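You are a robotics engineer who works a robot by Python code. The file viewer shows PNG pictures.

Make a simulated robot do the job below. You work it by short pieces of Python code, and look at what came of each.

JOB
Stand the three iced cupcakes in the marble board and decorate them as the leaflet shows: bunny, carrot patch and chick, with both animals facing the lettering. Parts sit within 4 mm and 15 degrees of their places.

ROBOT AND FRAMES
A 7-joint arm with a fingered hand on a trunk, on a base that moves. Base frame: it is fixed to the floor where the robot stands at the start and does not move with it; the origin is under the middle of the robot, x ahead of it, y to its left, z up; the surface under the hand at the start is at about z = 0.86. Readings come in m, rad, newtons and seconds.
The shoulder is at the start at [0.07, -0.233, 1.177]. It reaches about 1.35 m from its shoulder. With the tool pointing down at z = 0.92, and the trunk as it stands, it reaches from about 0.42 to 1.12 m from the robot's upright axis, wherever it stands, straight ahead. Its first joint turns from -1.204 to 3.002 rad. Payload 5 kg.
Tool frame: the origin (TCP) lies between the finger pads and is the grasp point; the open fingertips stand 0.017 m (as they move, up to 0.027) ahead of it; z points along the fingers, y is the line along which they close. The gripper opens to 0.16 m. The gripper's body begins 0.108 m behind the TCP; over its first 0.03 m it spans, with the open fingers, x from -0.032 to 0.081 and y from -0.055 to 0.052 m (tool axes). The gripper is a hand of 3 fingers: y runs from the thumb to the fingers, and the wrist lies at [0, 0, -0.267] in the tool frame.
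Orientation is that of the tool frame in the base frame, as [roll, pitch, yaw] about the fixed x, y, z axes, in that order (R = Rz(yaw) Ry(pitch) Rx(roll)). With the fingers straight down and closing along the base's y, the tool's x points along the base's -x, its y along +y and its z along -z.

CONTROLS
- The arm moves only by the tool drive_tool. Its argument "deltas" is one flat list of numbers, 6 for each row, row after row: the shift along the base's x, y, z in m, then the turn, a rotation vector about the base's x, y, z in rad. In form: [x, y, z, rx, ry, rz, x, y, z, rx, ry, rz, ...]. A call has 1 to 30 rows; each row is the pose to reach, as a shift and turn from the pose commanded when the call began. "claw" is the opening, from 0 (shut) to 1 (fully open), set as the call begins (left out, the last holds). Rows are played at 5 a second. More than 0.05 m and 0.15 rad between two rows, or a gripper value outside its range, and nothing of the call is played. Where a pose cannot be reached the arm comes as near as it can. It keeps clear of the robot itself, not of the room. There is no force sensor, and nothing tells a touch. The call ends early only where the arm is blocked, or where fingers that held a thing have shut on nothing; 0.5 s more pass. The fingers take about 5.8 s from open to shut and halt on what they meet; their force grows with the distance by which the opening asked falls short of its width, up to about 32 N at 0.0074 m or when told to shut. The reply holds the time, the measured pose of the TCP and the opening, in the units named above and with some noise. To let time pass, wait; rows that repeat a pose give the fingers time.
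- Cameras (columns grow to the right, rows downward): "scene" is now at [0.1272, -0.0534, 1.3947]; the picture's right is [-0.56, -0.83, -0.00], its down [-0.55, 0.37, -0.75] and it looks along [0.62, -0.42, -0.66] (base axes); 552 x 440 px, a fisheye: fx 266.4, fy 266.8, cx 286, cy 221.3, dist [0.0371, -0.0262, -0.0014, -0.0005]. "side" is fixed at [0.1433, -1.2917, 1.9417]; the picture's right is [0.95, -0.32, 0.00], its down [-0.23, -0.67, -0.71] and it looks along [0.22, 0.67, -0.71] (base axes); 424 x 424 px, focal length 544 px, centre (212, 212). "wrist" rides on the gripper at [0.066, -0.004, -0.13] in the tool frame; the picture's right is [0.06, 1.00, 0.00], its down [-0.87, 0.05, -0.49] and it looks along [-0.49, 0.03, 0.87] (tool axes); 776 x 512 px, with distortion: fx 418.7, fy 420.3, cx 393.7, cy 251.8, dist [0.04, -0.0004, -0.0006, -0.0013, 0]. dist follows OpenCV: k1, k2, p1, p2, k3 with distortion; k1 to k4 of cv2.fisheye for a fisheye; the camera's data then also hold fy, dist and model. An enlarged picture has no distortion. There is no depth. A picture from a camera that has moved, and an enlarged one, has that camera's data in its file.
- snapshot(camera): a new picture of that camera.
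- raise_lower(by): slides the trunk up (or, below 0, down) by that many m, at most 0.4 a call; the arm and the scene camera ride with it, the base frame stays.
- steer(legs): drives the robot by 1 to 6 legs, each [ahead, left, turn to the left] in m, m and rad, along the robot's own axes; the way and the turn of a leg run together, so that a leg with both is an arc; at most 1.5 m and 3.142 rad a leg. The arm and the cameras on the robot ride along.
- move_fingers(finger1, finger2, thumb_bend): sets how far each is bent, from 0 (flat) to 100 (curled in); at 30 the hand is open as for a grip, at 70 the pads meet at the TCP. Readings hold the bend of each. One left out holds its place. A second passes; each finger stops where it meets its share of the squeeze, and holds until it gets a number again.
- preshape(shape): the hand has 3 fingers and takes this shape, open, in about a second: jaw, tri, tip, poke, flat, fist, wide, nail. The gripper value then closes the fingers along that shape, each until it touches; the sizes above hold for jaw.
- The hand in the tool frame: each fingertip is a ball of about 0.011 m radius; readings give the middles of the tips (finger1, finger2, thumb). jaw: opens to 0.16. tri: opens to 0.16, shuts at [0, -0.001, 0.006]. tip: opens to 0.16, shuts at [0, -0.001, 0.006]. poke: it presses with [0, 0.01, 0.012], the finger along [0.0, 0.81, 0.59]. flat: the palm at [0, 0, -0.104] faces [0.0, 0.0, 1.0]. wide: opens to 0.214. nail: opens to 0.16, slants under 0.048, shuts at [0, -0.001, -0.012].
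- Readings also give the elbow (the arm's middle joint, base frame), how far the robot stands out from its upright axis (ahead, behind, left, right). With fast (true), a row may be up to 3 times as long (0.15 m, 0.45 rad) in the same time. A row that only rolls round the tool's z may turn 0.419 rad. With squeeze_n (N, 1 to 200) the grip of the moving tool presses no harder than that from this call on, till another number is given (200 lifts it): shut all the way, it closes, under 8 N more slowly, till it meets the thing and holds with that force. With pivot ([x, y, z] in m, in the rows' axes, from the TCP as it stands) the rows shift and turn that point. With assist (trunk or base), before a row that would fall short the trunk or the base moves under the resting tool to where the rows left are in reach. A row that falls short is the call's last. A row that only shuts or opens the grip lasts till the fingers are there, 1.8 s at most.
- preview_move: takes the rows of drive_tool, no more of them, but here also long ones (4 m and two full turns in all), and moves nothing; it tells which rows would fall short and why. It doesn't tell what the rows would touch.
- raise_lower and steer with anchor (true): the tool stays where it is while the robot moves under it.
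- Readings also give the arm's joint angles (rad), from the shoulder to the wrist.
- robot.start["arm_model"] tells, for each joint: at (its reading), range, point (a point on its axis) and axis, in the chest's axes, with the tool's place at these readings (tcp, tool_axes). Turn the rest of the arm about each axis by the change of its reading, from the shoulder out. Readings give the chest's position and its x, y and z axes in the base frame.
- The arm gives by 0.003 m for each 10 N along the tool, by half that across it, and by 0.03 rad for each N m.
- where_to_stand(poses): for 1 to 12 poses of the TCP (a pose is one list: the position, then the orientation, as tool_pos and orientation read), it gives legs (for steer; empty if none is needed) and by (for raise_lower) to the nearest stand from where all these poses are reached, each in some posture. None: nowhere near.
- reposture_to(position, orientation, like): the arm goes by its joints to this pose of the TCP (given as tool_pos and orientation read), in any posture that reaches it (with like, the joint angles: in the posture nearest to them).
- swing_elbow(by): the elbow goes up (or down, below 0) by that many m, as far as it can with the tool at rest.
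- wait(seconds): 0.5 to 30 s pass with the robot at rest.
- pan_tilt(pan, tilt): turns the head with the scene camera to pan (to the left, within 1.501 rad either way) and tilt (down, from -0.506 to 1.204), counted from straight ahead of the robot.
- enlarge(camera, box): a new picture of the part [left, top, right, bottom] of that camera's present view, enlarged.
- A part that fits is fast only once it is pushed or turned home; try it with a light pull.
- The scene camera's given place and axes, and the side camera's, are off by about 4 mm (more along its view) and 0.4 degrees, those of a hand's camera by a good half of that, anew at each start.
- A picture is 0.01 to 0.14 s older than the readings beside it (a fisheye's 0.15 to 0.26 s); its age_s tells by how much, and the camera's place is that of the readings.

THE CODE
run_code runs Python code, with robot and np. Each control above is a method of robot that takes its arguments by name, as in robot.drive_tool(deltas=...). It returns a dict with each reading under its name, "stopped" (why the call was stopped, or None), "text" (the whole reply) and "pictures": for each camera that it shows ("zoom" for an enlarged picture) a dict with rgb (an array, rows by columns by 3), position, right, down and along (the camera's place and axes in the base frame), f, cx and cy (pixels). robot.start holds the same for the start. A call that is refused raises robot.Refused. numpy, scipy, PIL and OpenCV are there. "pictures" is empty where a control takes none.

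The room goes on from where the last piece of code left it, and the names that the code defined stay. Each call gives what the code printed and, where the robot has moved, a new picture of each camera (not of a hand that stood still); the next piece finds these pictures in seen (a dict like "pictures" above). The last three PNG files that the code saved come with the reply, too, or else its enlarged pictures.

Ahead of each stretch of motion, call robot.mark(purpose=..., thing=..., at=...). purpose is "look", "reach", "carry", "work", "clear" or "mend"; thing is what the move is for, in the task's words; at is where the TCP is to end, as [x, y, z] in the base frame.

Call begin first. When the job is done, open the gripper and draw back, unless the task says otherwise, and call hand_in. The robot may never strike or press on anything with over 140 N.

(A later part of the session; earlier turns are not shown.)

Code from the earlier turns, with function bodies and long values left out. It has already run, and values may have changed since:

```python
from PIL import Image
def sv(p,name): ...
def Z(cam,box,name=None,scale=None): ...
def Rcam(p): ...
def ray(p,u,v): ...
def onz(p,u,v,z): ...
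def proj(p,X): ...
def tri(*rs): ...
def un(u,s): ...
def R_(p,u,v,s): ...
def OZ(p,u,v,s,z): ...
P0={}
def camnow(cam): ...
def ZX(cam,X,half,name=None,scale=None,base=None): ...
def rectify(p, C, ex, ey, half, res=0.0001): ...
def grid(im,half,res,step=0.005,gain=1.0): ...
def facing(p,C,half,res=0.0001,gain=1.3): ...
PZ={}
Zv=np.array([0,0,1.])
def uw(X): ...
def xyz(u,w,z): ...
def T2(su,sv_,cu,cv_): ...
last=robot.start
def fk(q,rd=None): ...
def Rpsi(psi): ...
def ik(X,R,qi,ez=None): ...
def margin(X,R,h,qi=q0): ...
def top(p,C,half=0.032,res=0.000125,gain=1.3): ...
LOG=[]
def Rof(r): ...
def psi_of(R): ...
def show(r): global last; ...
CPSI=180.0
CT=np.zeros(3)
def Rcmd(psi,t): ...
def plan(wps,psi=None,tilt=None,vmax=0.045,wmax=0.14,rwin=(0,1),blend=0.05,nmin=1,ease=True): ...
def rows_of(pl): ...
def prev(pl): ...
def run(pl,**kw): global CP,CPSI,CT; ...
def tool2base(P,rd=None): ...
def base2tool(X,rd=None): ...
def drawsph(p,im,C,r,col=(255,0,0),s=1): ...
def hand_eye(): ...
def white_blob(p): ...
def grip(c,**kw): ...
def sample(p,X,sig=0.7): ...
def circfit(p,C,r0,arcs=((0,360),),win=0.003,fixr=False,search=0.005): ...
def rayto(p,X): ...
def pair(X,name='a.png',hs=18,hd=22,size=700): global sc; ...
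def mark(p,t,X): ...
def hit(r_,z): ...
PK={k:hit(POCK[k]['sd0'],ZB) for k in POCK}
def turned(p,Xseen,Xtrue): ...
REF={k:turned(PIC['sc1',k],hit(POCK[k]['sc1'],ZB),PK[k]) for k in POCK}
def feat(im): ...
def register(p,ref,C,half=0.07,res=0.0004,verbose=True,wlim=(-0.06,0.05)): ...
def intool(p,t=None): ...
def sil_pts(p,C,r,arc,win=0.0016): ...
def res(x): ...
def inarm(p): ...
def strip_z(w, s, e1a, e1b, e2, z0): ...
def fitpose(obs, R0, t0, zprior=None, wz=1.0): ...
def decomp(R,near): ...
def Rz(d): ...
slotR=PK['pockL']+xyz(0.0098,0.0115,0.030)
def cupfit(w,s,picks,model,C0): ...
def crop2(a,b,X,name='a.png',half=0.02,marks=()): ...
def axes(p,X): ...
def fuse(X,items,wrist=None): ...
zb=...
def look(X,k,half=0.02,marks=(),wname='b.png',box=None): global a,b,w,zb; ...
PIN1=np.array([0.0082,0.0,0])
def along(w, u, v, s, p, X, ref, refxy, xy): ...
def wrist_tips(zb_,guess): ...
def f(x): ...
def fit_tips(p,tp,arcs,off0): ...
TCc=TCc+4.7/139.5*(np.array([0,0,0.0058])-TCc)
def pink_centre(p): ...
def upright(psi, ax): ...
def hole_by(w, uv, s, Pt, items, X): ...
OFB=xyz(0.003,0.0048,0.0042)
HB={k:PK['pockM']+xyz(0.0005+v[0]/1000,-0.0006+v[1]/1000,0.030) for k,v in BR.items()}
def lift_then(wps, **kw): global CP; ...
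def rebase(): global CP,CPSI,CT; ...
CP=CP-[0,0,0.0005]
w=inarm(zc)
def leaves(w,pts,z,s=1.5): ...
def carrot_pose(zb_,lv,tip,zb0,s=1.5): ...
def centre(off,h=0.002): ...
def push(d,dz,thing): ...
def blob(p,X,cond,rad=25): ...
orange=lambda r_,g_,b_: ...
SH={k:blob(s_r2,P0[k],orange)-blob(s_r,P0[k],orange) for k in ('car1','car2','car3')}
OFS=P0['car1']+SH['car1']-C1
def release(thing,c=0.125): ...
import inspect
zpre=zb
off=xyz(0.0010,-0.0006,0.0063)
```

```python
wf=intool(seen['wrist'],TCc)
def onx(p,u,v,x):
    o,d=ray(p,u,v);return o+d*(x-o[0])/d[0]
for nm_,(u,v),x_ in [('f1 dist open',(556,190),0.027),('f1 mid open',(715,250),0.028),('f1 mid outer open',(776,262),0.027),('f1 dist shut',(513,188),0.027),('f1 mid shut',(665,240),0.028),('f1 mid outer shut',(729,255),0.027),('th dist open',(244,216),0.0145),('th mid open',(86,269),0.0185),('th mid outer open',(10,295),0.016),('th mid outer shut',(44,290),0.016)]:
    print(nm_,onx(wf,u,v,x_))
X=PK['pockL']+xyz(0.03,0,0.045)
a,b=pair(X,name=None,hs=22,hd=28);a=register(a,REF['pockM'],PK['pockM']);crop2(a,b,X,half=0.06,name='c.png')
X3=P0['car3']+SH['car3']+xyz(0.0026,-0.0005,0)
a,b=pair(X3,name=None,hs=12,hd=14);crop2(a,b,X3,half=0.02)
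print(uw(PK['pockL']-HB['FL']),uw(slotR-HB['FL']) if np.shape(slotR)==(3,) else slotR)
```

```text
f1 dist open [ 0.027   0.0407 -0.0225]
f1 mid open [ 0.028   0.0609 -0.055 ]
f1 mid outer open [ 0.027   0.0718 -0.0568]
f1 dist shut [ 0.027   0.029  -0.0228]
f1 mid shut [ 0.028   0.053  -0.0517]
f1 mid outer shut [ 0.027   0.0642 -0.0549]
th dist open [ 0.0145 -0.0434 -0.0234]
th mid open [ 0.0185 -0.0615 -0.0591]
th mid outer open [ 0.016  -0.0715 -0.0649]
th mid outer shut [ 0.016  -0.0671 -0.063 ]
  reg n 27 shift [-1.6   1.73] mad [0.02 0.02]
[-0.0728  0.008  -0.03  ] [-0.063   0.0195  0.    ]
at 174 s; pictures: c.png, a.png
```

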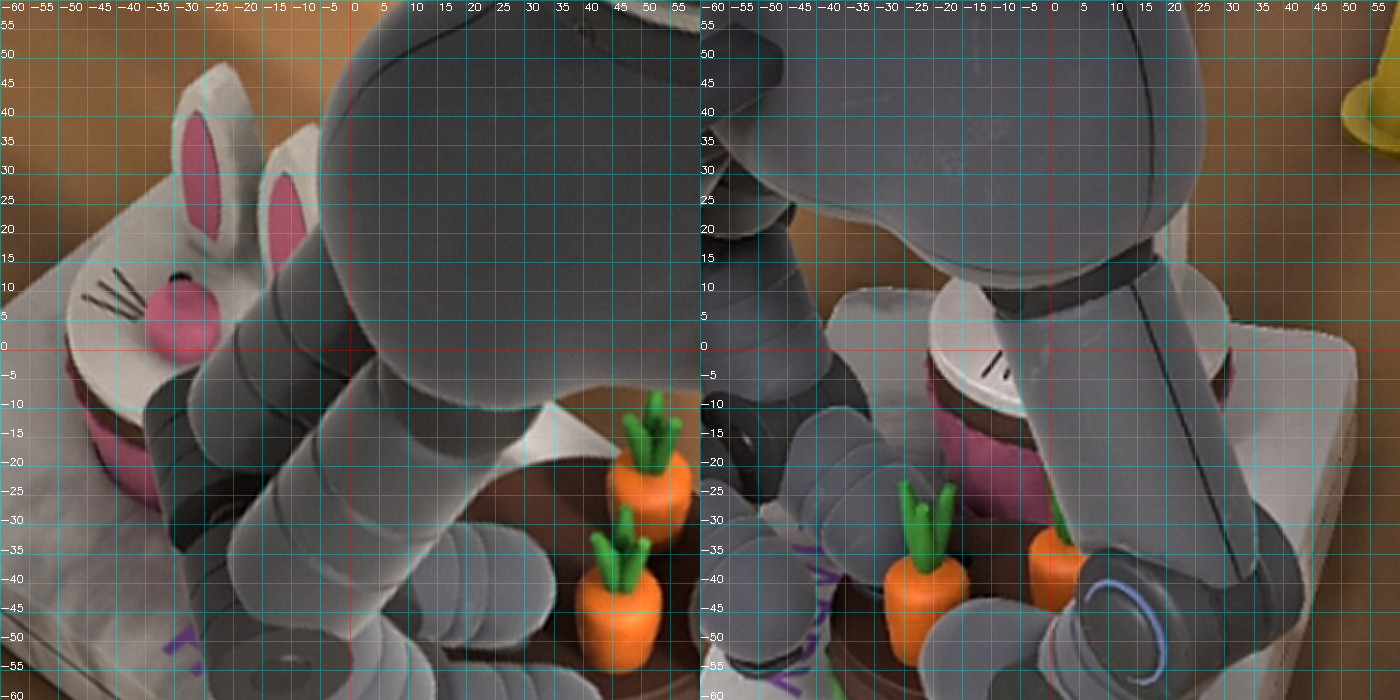

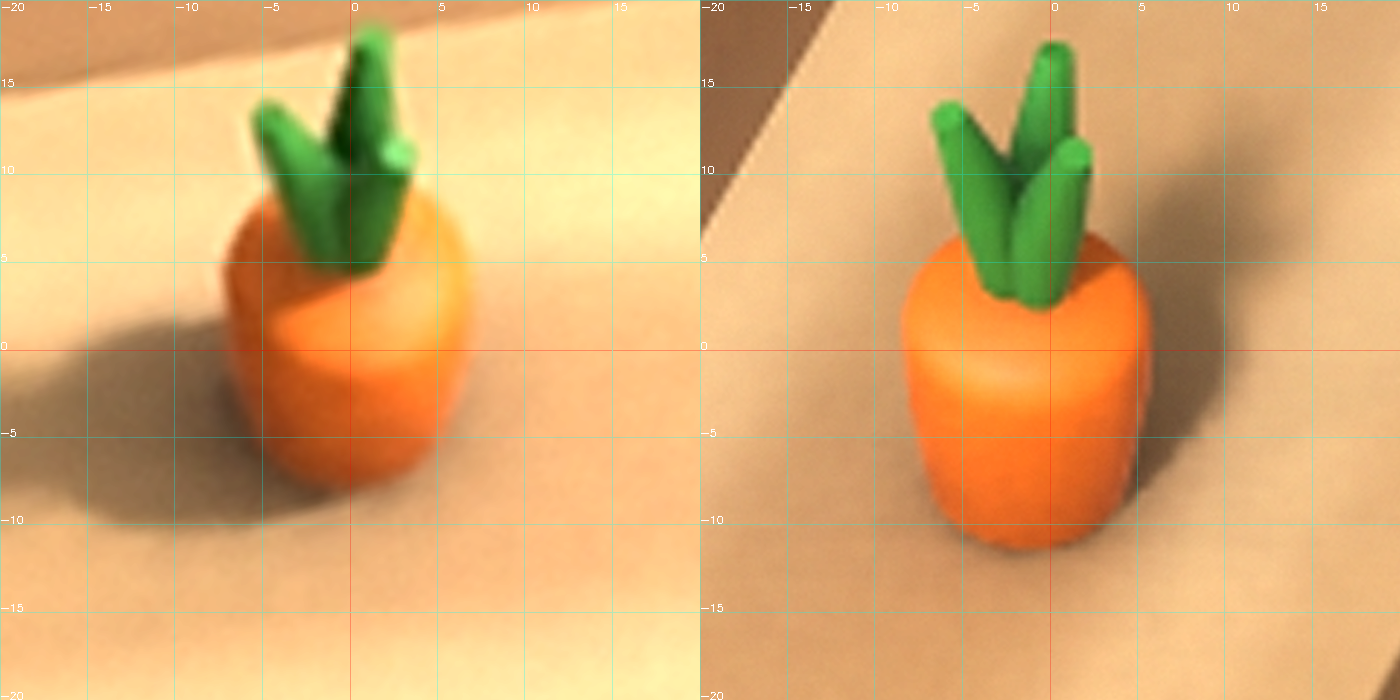

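```python
wt=intool(zpre,TCc)
print(PIN1,'f1',OZ(wt,820,226,1.5,-0.0115),'th',OZ(wt,310,376,1.5,-0.0135),'f2',OZ(wt,785,537,1.5,-0.011))
PIN1=np.array([0.0078,0.0,0])
C3=X3-OFS+xyz(-0.0008,0.0005,0);C3[2]=0.880
ps=235.3-52
hov=C3-Rpsi(ps)@PIN1+[0,0,0.027]
mark('reach','third carrot',hov-[0,0,0.027])
pl=plan([CP+[0,0,0.075],hov+[0,0,0.06],hov],psi=ps,tilt=[0,0,0],rwin=(0.12,0.8),vmax=0.045,blend=0.03)
for p_ in pl: print(np.round(uw(p_[0]),3),round(p_[1]))
prev(pl)
```

```text
[0.0082 0.     0.    ] f1 [ 0.0154  0.0184 -0.0115] th [ 0.0005 -0.0215 -0.0135] f2 [-0.0145  0.0197 -0.011 ]
[-0.38  0.57  0.92] 199
[-0.38   0.57   0.941] 199
[-0.376  0.57   0.972] 199
[-0.338  0.573  0.983] 198
[-0.294  0.577  0.982] 196
[-0.25   0.581  0.98 ] 195
[-0.207  0.585  0.979] 193
[-0.163  0.588  0.977] 191
[-0.119  0.592  0.975] 189
[-0.075  0.596  0.974] 188
[-0.031  0.6    0.972] 186
[0.013 0.603 0.971] 184
[0.057 0.607 0.969] 183
[0.098 0.611 0.964] 183
[0.112 0.612 0.938] 183
[0.112 0.612 0.917] 183
[0.112 0.612 0.907] 183
17 rows; every row is in reach
fingertips at the last pose, as now bent (base frame): [[0.423, -0.421, 0.92], [0.453, -0.42, 0.919], [0.441, -0.462, 0.921]]
at 174 s; pictures: scene, wrist, side
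```

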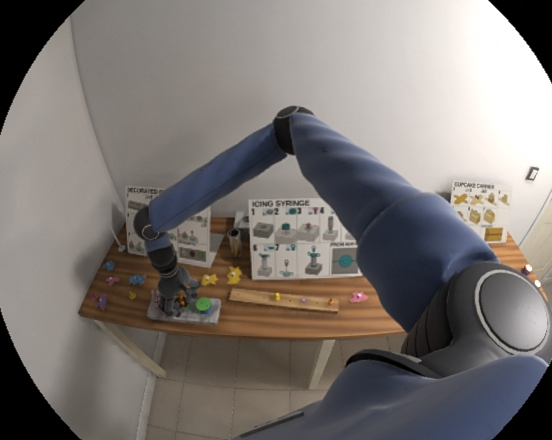

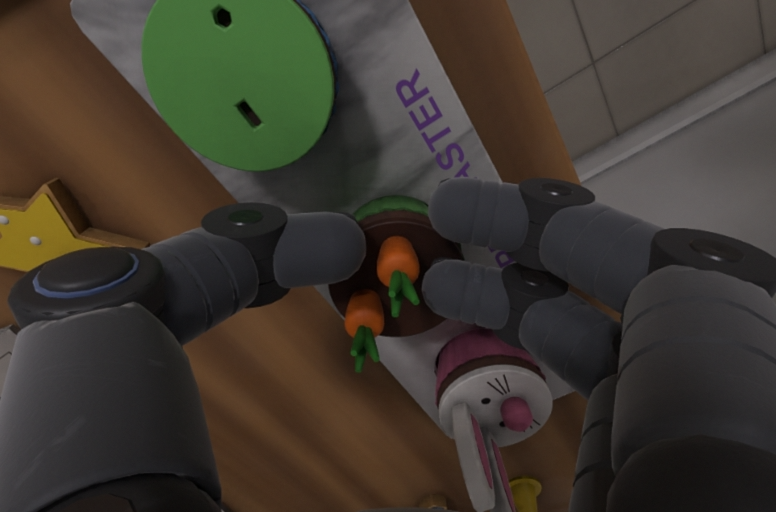

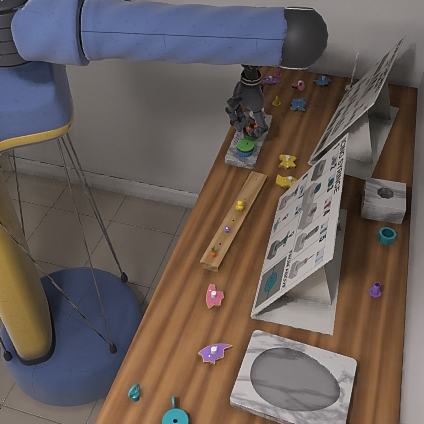

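```python
r=run(pl)
BOXW1=[270,110,530,310]
look(X3,None,0.04,box=BOXW1)
```

```text
t 178.6 stop None uw [0.1117 0.6119 0.907 ] psi 183.41 z [-0.0011  0.0004 -1.    ] w 0.0194 bend [70.0, 71.0, 56.0]
  tips [[0.0146, 0.0206, -0.0118], [-0.0144, 0.0199, -0.0104], [-0.0005, -0.0214, -0.0131]] q [1.585, 1.323, -2.135, 2.292, -1.138, -0.354, 0.831] elb [0.5  0.63 1.45] chest [0.0045, -0.009, 1.4654]
  err mm [ 0. -0.  0.] deg [0.02 0.06 0.11]
at 179 s; pictures: scene, wrist, side, b.png, a.png
```

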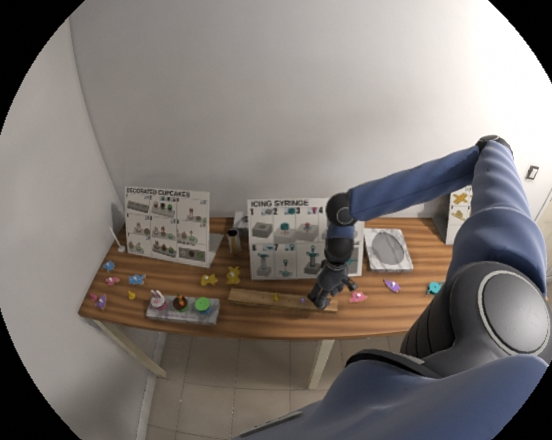

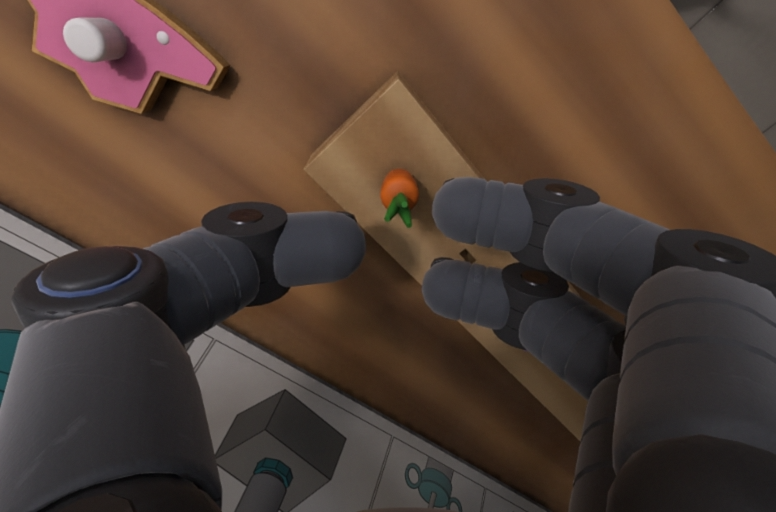

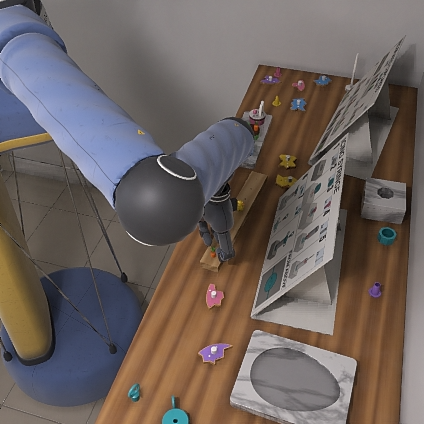

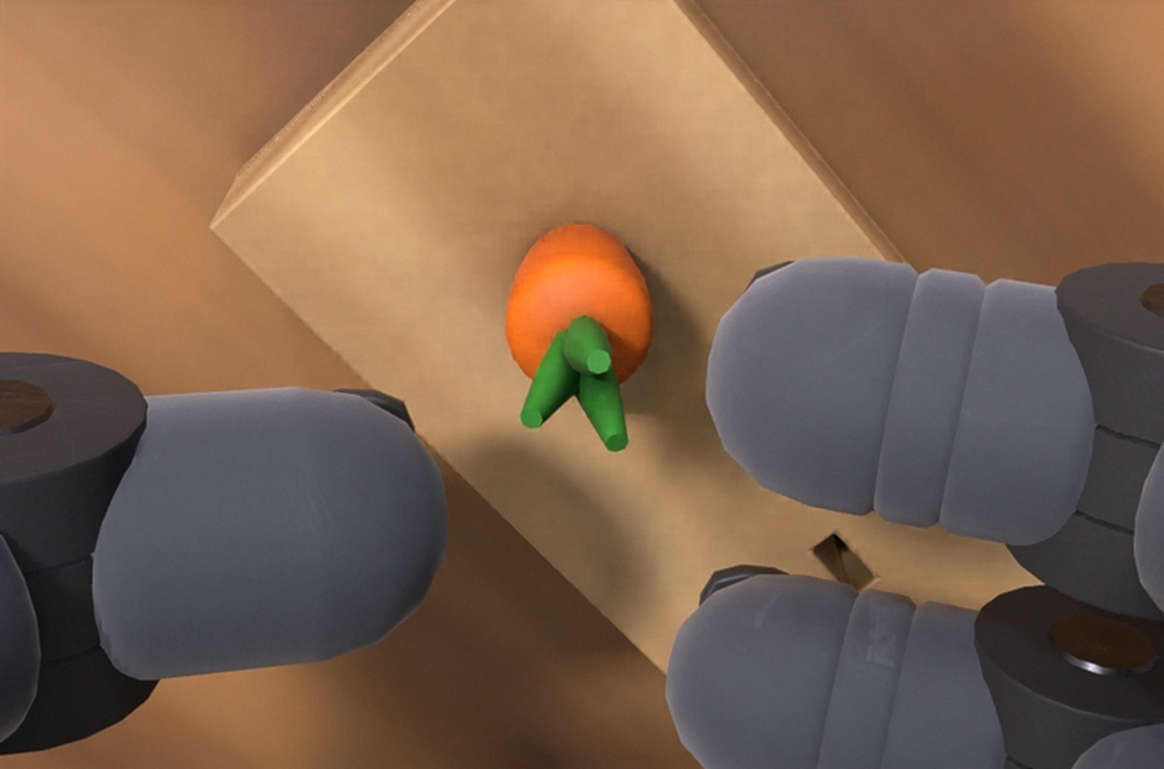

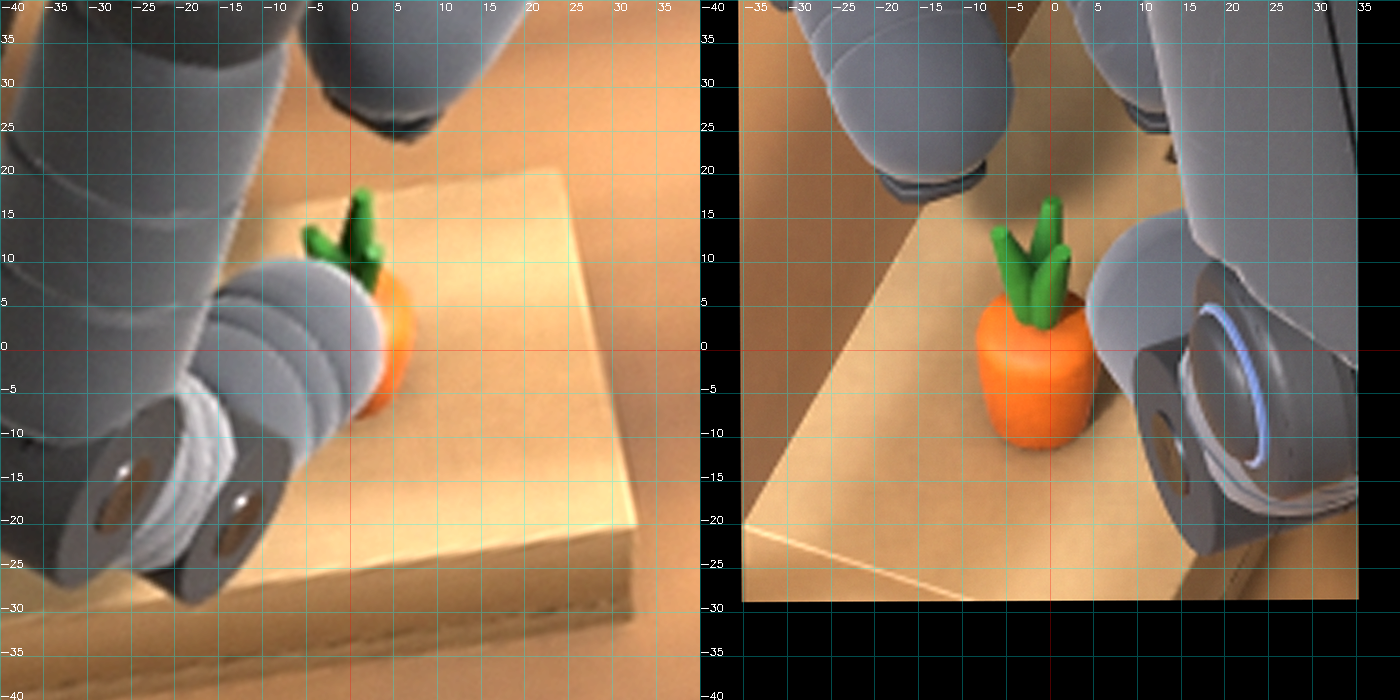

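```python
zS3=[strip_z(w,1.5,(211,229),(665,674),(675,0),0.88),strip_z(w,1.5,(211,229),(665,674),(886,258),0.88)];print(zS3)
zS3=(np.mean(zS3)+0.8792)/2
C3n,an=leaves(w,[(598,361),(531,418),(615,441)],zS3+0.032);print(uw(C3n),uw(C3),an)
PIN1=np.array([0.0083,0.0002,0])
g=C3n-Rof(last)@PIN1;g[2]=zS3+0.0008
print(uw(g))
mark('reach','third carrot',g)
r=run(plan([np.r_[g[:2],CP[2]-0.006],g],vmax=0.008,blend=0.003))
look(X3,None,0.04,box=BOXW1)
```

```text
[np.float64(0.8789248760304351), np.float64(0.8790364147434563)]
[0.1167 0.6052 0.9111] [0.1165 0.6058 0.88  ] 54.310092158062055
[0.1118 0.6118 0.8799]
t 180.6 stop None uw [0.1117 0.6121 0.8812] psi 183.41 z [-0.0023  0.002  -1.    ] w 0.0199 bend [70.0, 71.0, 56.0]
  tips [[0.0146, 0.0206, -0.0118], [-0.0162, 0.0204, -0.0118], [-0.0005, -0.0214, -0.0131]] q [1.534, 1.302, -2.147, 2.257, -1.082, -0.386, 0.803] elb [0.49 0.64 1.44] chest [0.004, -0.0083, 1.4653]
  err mm [-0.   0.3  1.3] deg [0.11 0.13 0.11]
at 181 s; pictures: scene, wrist, side, b.png, a.png
```

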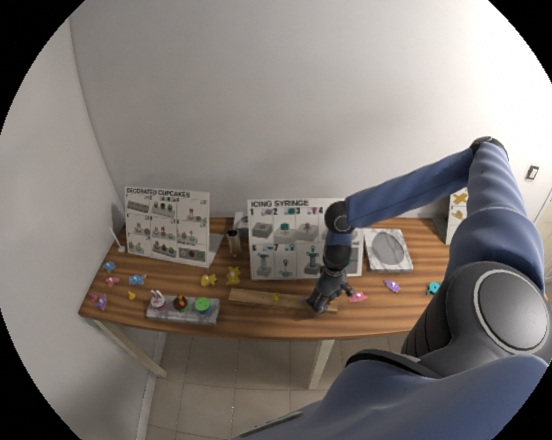

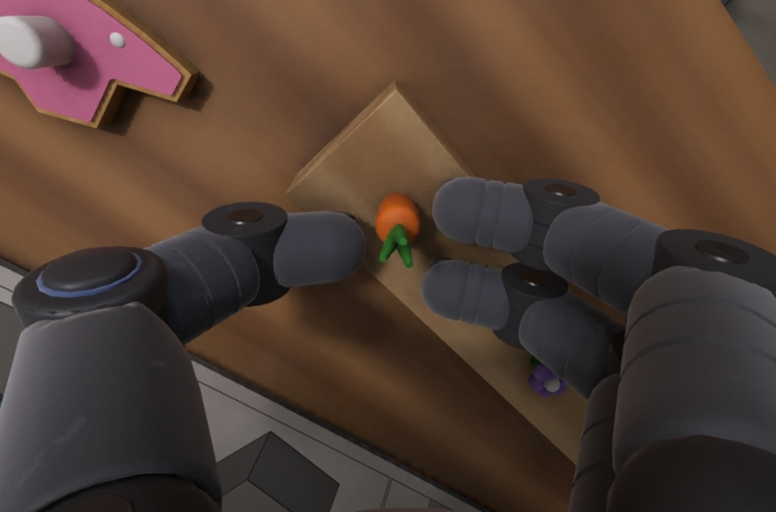

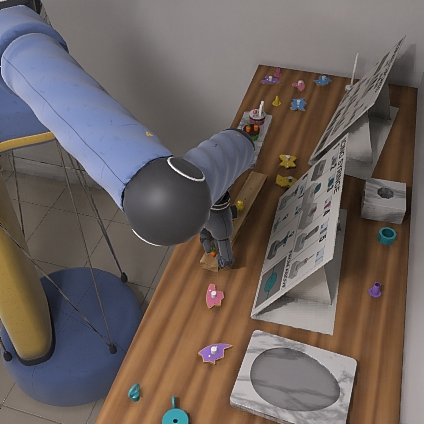

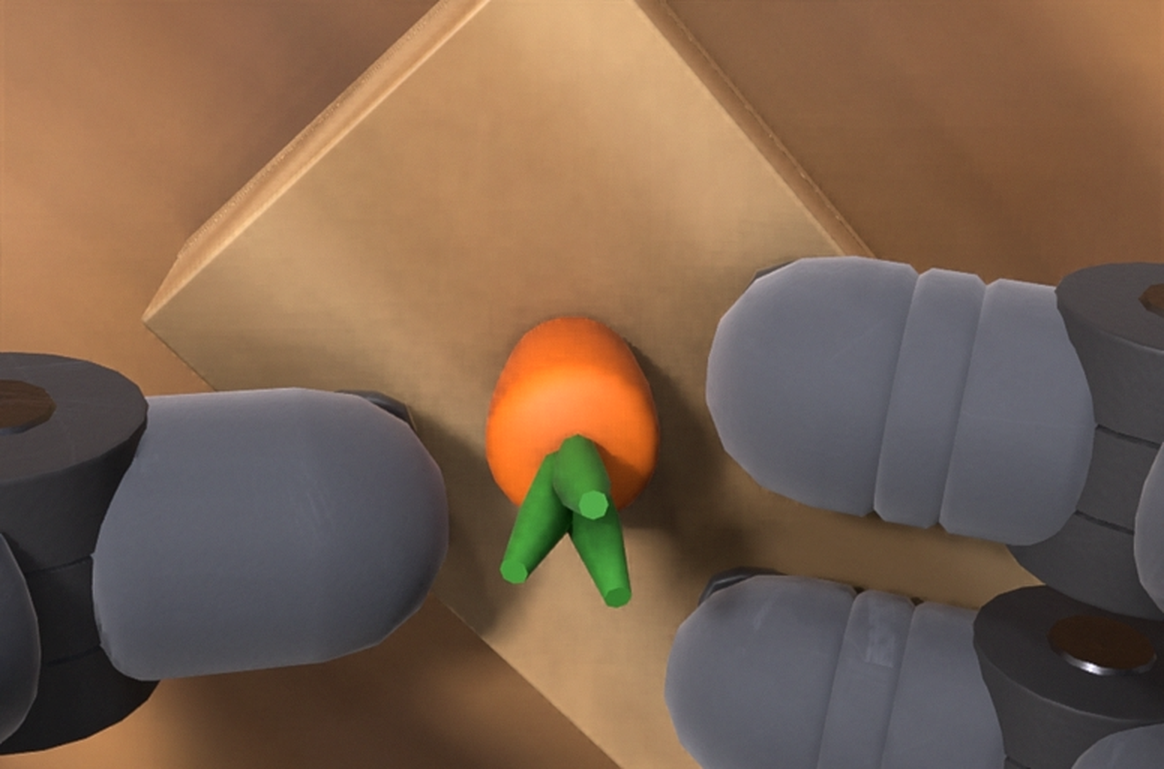

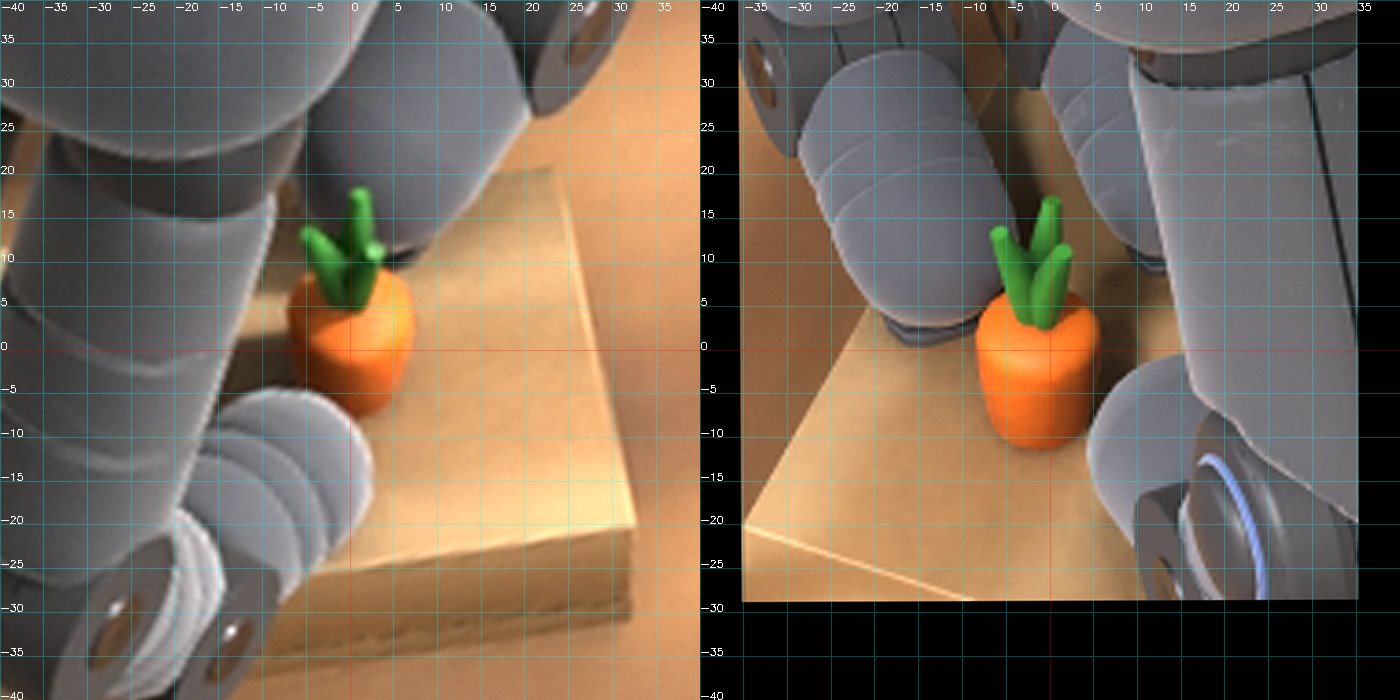

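```python
wt=intool(zb,TCc)
zb0=[strip_z(wt,1.5,(143,322),(617,768),(634,0),0.002),strip_z(wt,1.5,(143,322),(617,768),(843,255),0.002)];print(zb0);zb0=np.mean(zb0)
L=np.array([OZ(wt,u,v,1.5,zb0-0.032) for u,v in [(594,504),(514,571),(617,596)]]);print(L.mean(0))
```

```text
[np.float64(0.0018854664228615536), np.float64(0.0018870087826259596)]
[ 0.0087 -0.0006 -0.0301]
at 181 s; pictures: none, as the robot has not moved
```

```python
r=grip(0,squeeze_n=7.5)
zg=Z('wrist',BOXW1);Image.fromarray(np.clip(zg['rgb']*1.5,0,255).astype(np.uint8)).save('c.png')
mark('carry','third carrot',HB['FL']-OFB+[0,0,0.002])
b0=CP.copy()
r=run([(b0+[0,0,d],CPSI,CT) for d in (0.002,0.0045,0.007,0.010,0.013,0.018)])
look(X3,None,0.04,box=BOXW1)
```

```text
t 182.0 stop None uw [0.1123 0.6122 0.8807] psi 183.41 z [-0.0011  0.0004 -1.    ] w 0.0046 bend [73.0, 75.0, 60.0]
  tips [[0.0149, 0.0137, -0.0122], [-0.0155, 0.0074, -0.013], [-0.0001, -0.0142, -0.0145]] q [1.534, 1.302, -2.147, 2.257, -1.08, -0.384, 0.801] elb [0.49 0.64 1.44] chest [0.004, -0.0084, 1.4652]
  err mm [0.5 0.4 0.8] deg [0.02 0.06 0.11]
t 183.6 stop None uw [0.1114 0.6129 0.8987] psi 183.41 z [-0.0027 -0.0008 -1.    ] w 0.0021 bend [73.0, 76.0, 60.0]
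  tips [[0.0146, 0.0135, -0.0107], [-0.0152, 0.0064, -0.0125], [-0.0001, -0.0142, -0.0145]] q [1.555, 1.319, -2.126, 2.279, -1.121, -0.367, 0.819] elb [0.49 0.63 1.44] chest [0.0039, -0.0085, 1.4652]
  err mm [-0.4  1.1  0.8] deg [-0.05  0.15  0.11]
at 184 s; pictures: scene, wrist, side, c.png, b.png, a.png
```

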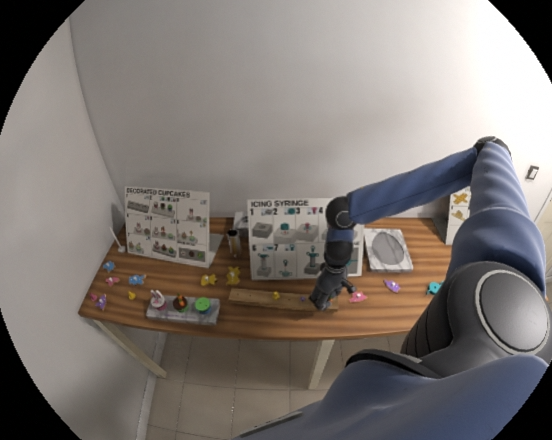

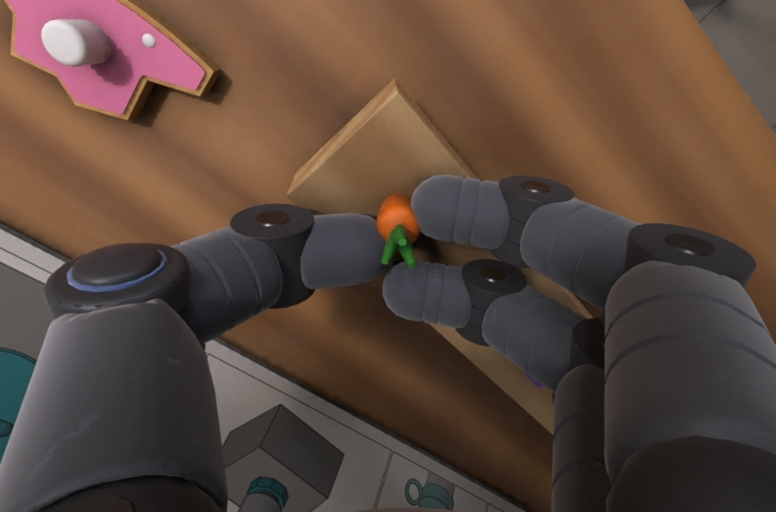

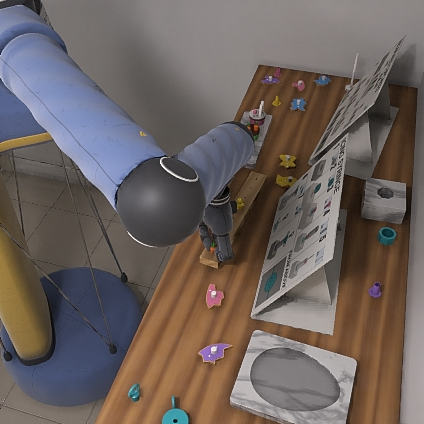

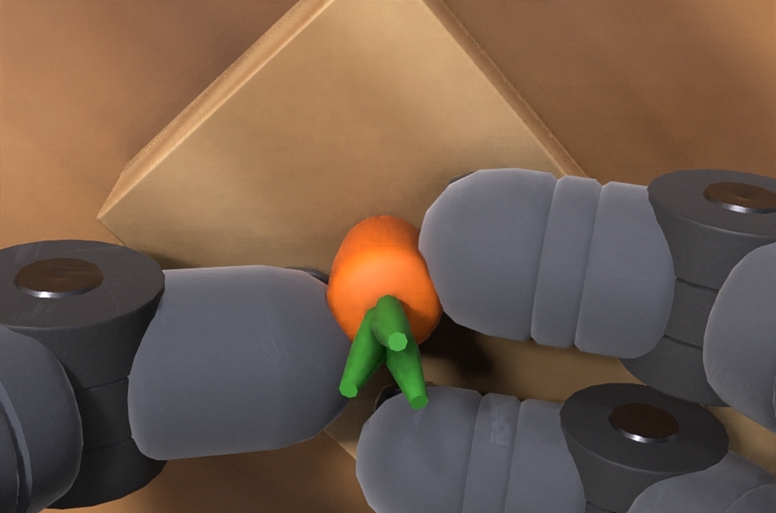

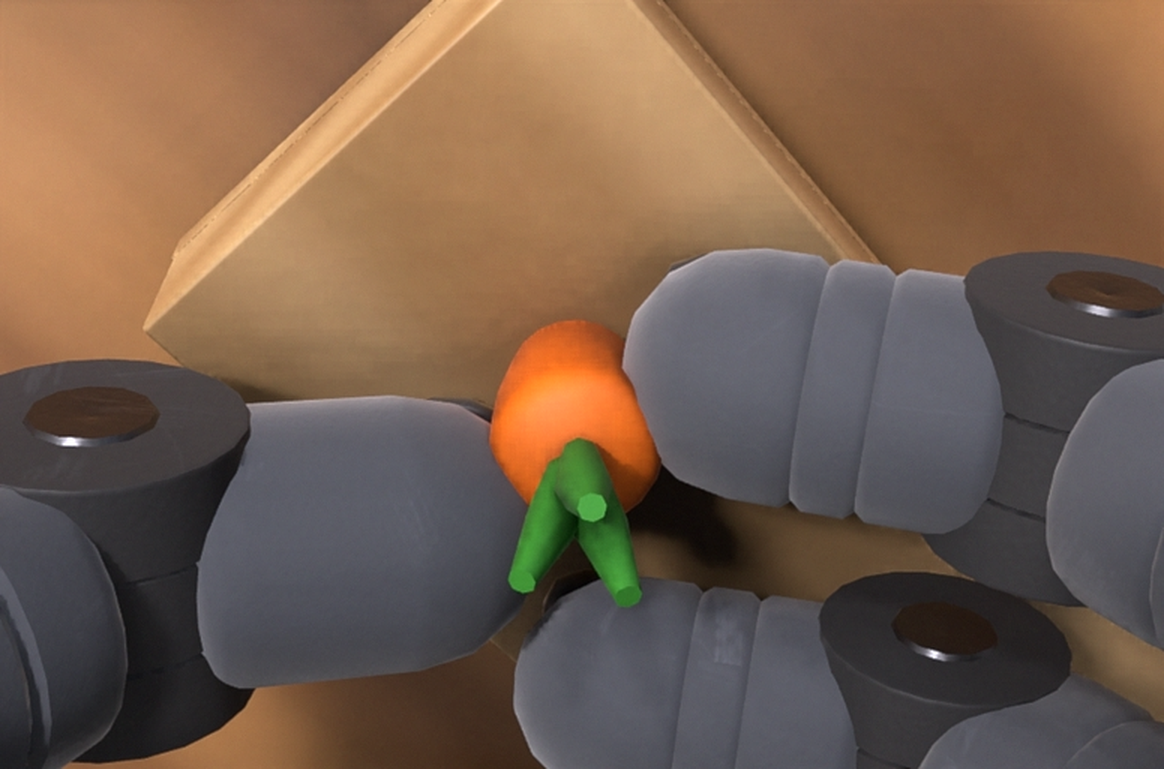

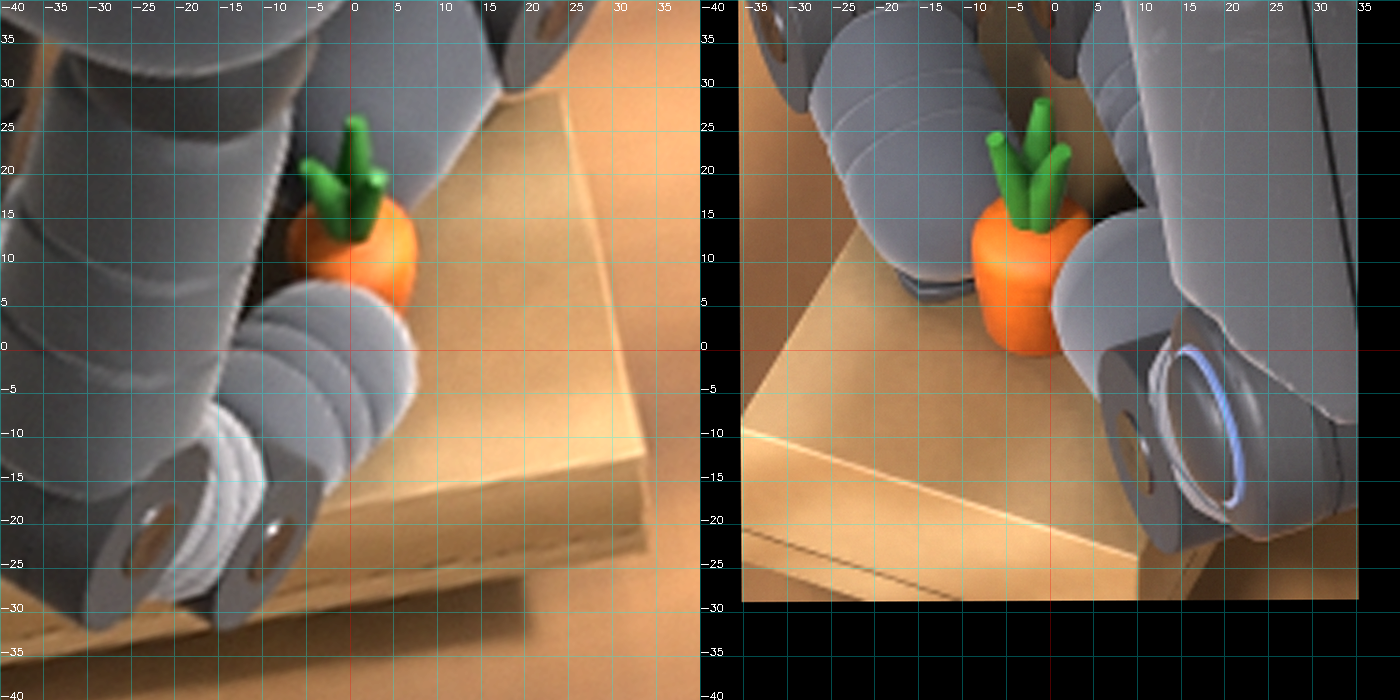

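```python
Xe=X3+xyz(0.02,0,0.0)
a3,b3=pair(Xe,name='a.png',hs=20,hd=26,size=800)
Xf=X3+xyz(-0.335,0.037,-0.02)
a4,b4=pair(Xf,name='b.png',hs=20,hd=22,size=800)
zw=Z('wrist',[240,50,560,260],'c.png')
print(a3['rgb'].shape,b3['rgb'].shape,zw['rgb'].shape)
```

```text
(552, 552, 3) (424, 424, 3) (513, 776, 3)
at 184 s; pictures: a.png, b.png, c.png
```

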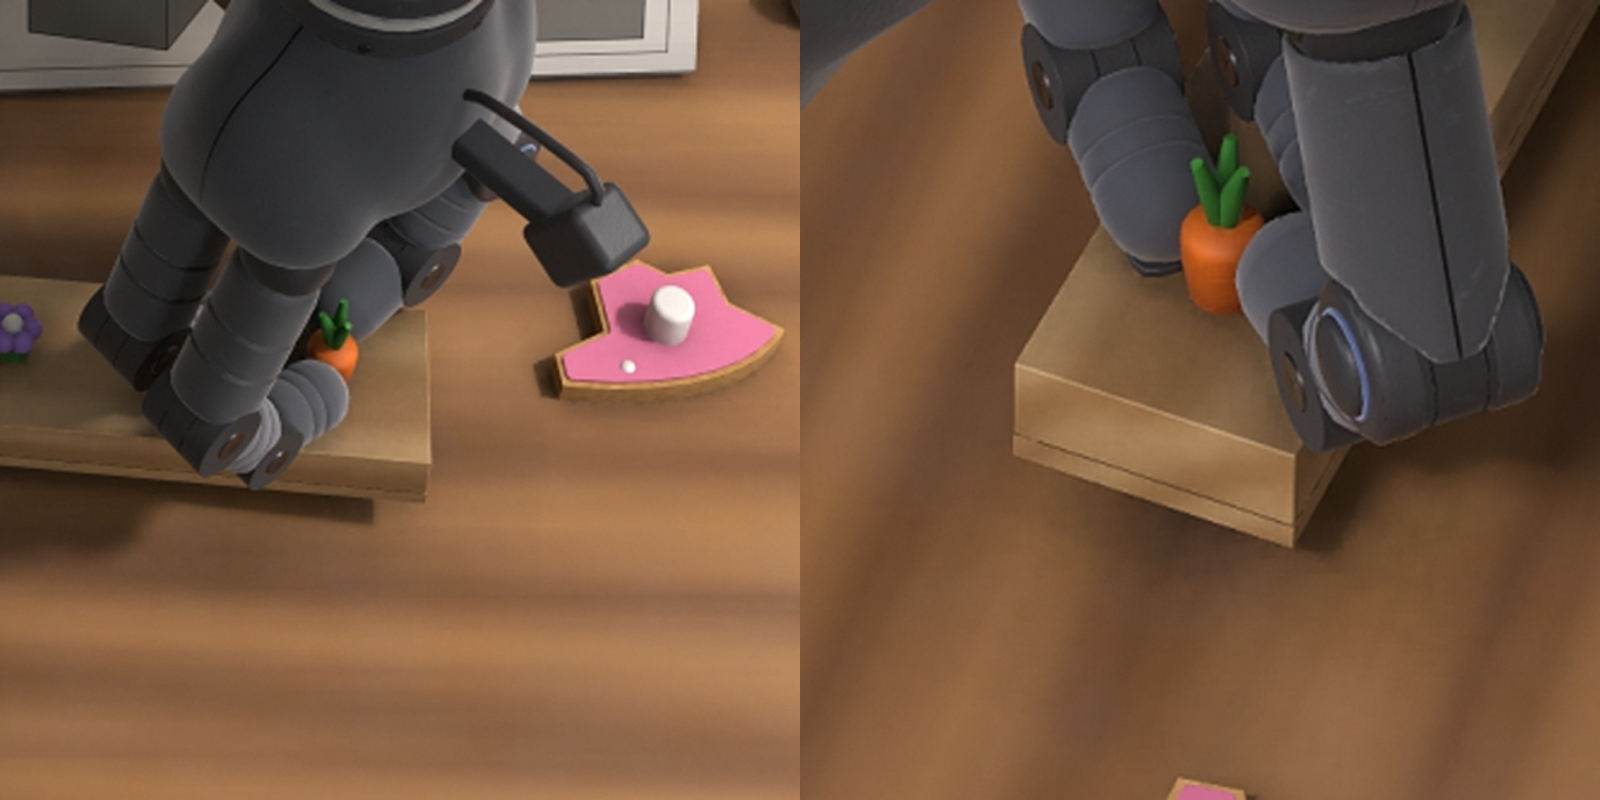

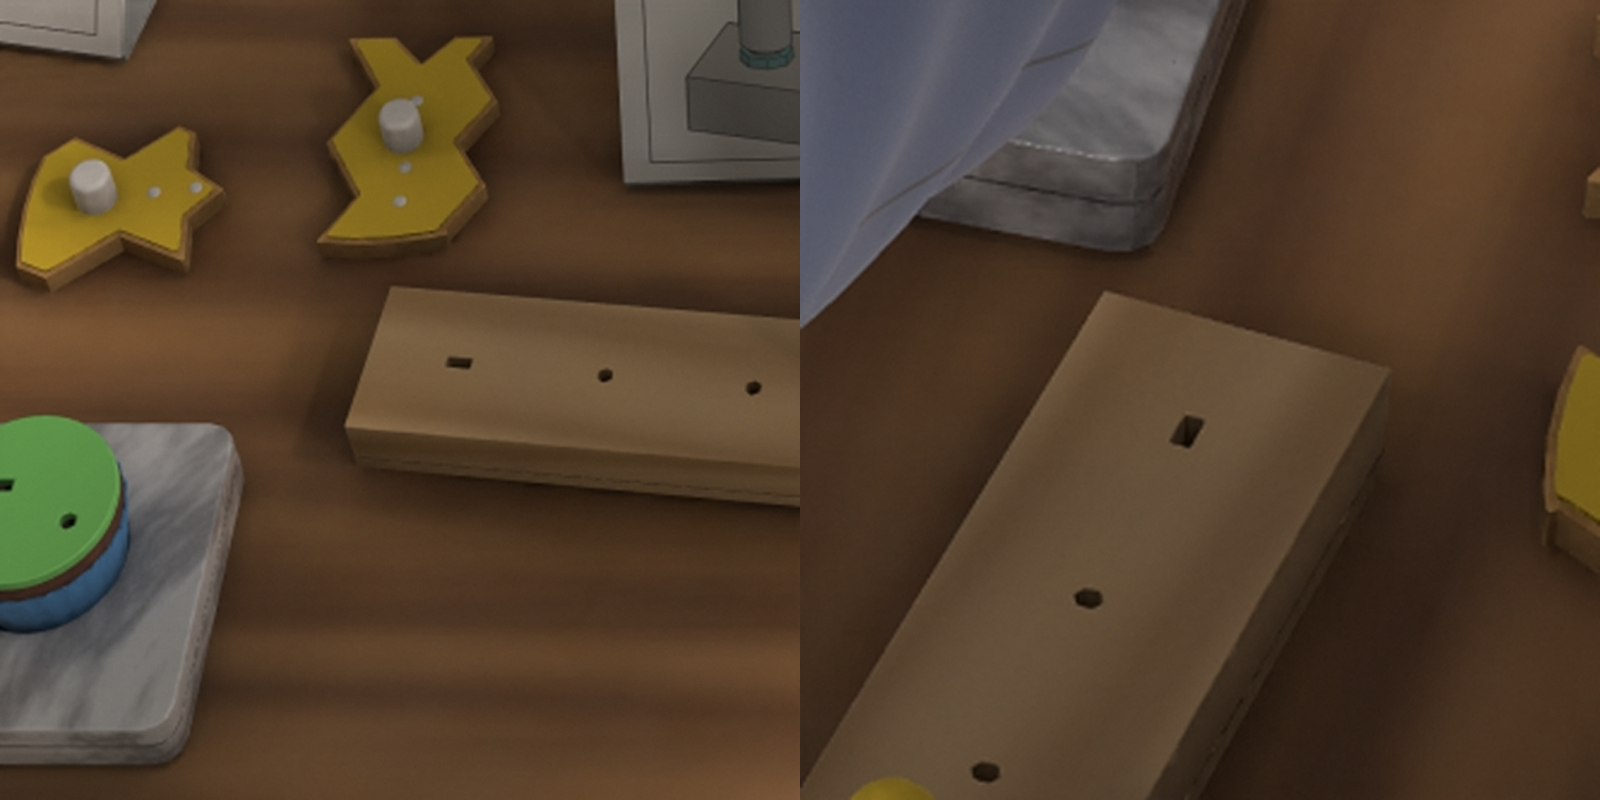

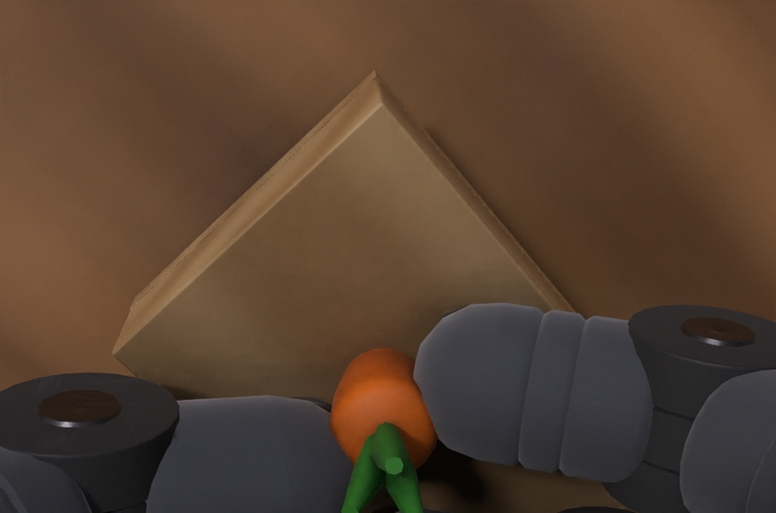

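```python
def T2p(a,b,pa,pb,size=800):
    sa=size/a['rgb'].shape[0];sb=size/b['rgb'].shape[0]
    X,e=tri(ray(a,un(pa[0],sa),un(pa[1],sa)),ray(b,un(pb[0]-size,sb),un(pb[1],sb)));return X,e
cs={}
for k,(A_,B_,pa_,pb_) in {'nf':(a3,b3,(431,463),(1016,365)),'nb':(a3,b3,(426,311),(1296,454)),'ff':(a4,b4,(346,427),(1104,292)),'fb':(a4,b4,(391,287),(1389,370))}.items():
    cs[k],e=T2p(A_,B_,pa_,pb_);print(k,uw(cs[k]),np.round(e,4))
print('roll near',np.degrees((cs['nb']-cs['nf'])[2]/0.049),'far',np.degrees((cs['fb']-cs['ff'])[2]/0.049),'pitch',np.degrees((cs['nb']+cs['nf']-cs['fb']-cs['ff'])[2]/2/np.linalg.norm(cs['nb']-cs['fb'])))
for l in LOG:
    if l['t'] in (124.0,148.7,170.7): print(l['t'],np.degrees((Rof(l).T@Zv)[:2]))
```

```text
nf [0.1459 0.5808 0.9042] [0.0008 0.0008]
nb [0.1516 0.6296 0.9048] [0.0009 0.0009]
ff [-0.2297  0.6273  0.8847] [0.0013 0.0013]
fb [-0.2239  0.6761  0.885 ] [0.0016 0.0016]
roll near 0.6618675908583834 far 0.27103284724066845 pitch 2.9747431147518033
124.0 [ 2.3485 -3.6952]
148.7 [-0.8021  3.0689]
170.7 [-0.4584  2.2106]
at 184 s; pictures: none, as the robot has not moved
```

```python
PC=np.array([0.0085,0,-0.013])
ax=np.array([np.radians(0.6),np.radians(2.6),-1]);ax/=np.linalg.norm(ax)
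tl=upright(CPSI,ax)
pc0=b0+Rpsi(CPSI)@PC
tg=pc0+[0,0,0.005]-Rcmd(CPSI,tl)@PC
print(uw(tg-b0),np.degrees(uw(tl)))
mark('mend','third carrot',tg)
rows=[]
for h_,f_ in [(0.015,0),(0.0115,0),(0.0085,0.1),(0.0065,0.35),(0.0055,0.7),(0.005,1.0)]:
    rows.append((pc0+[0,0,h_]-Rcmd(CPSI,tl*f_)@PC,CPSI,tl*f_))
r=run(rows)
look(X3,None,0.04,box=BOXW1)
```

```text
[-0.0004 -0.0005  0.0049] [-2.072   1.6782 -0.    ]
t 185.1 stop None uw [0.1132 0.6104 0.8853] psi 183.59 z [-0.0277 -0.0384 -0.9989] w 0.0021 bend [73.0, 76.0, 60.0]
  tips [[0.0146, 0.0135, -0.0107], [-0.0152, 0.0064, -0.0125], [-0.0001, -0.0142, -0.0145]] q [1.529, 1.33, -2.124, 2.246, -1.072, -0.33, 0.761] elb [0.5  0.63 1.44] chest [0.0039, -0.0087, 1.4653]
  err mm [ 1.8 -1.   0.5] deg [-0.12 -0.08  0.27]
at 185 s; pictures: scene, wrist, side, b.png, a.png
```

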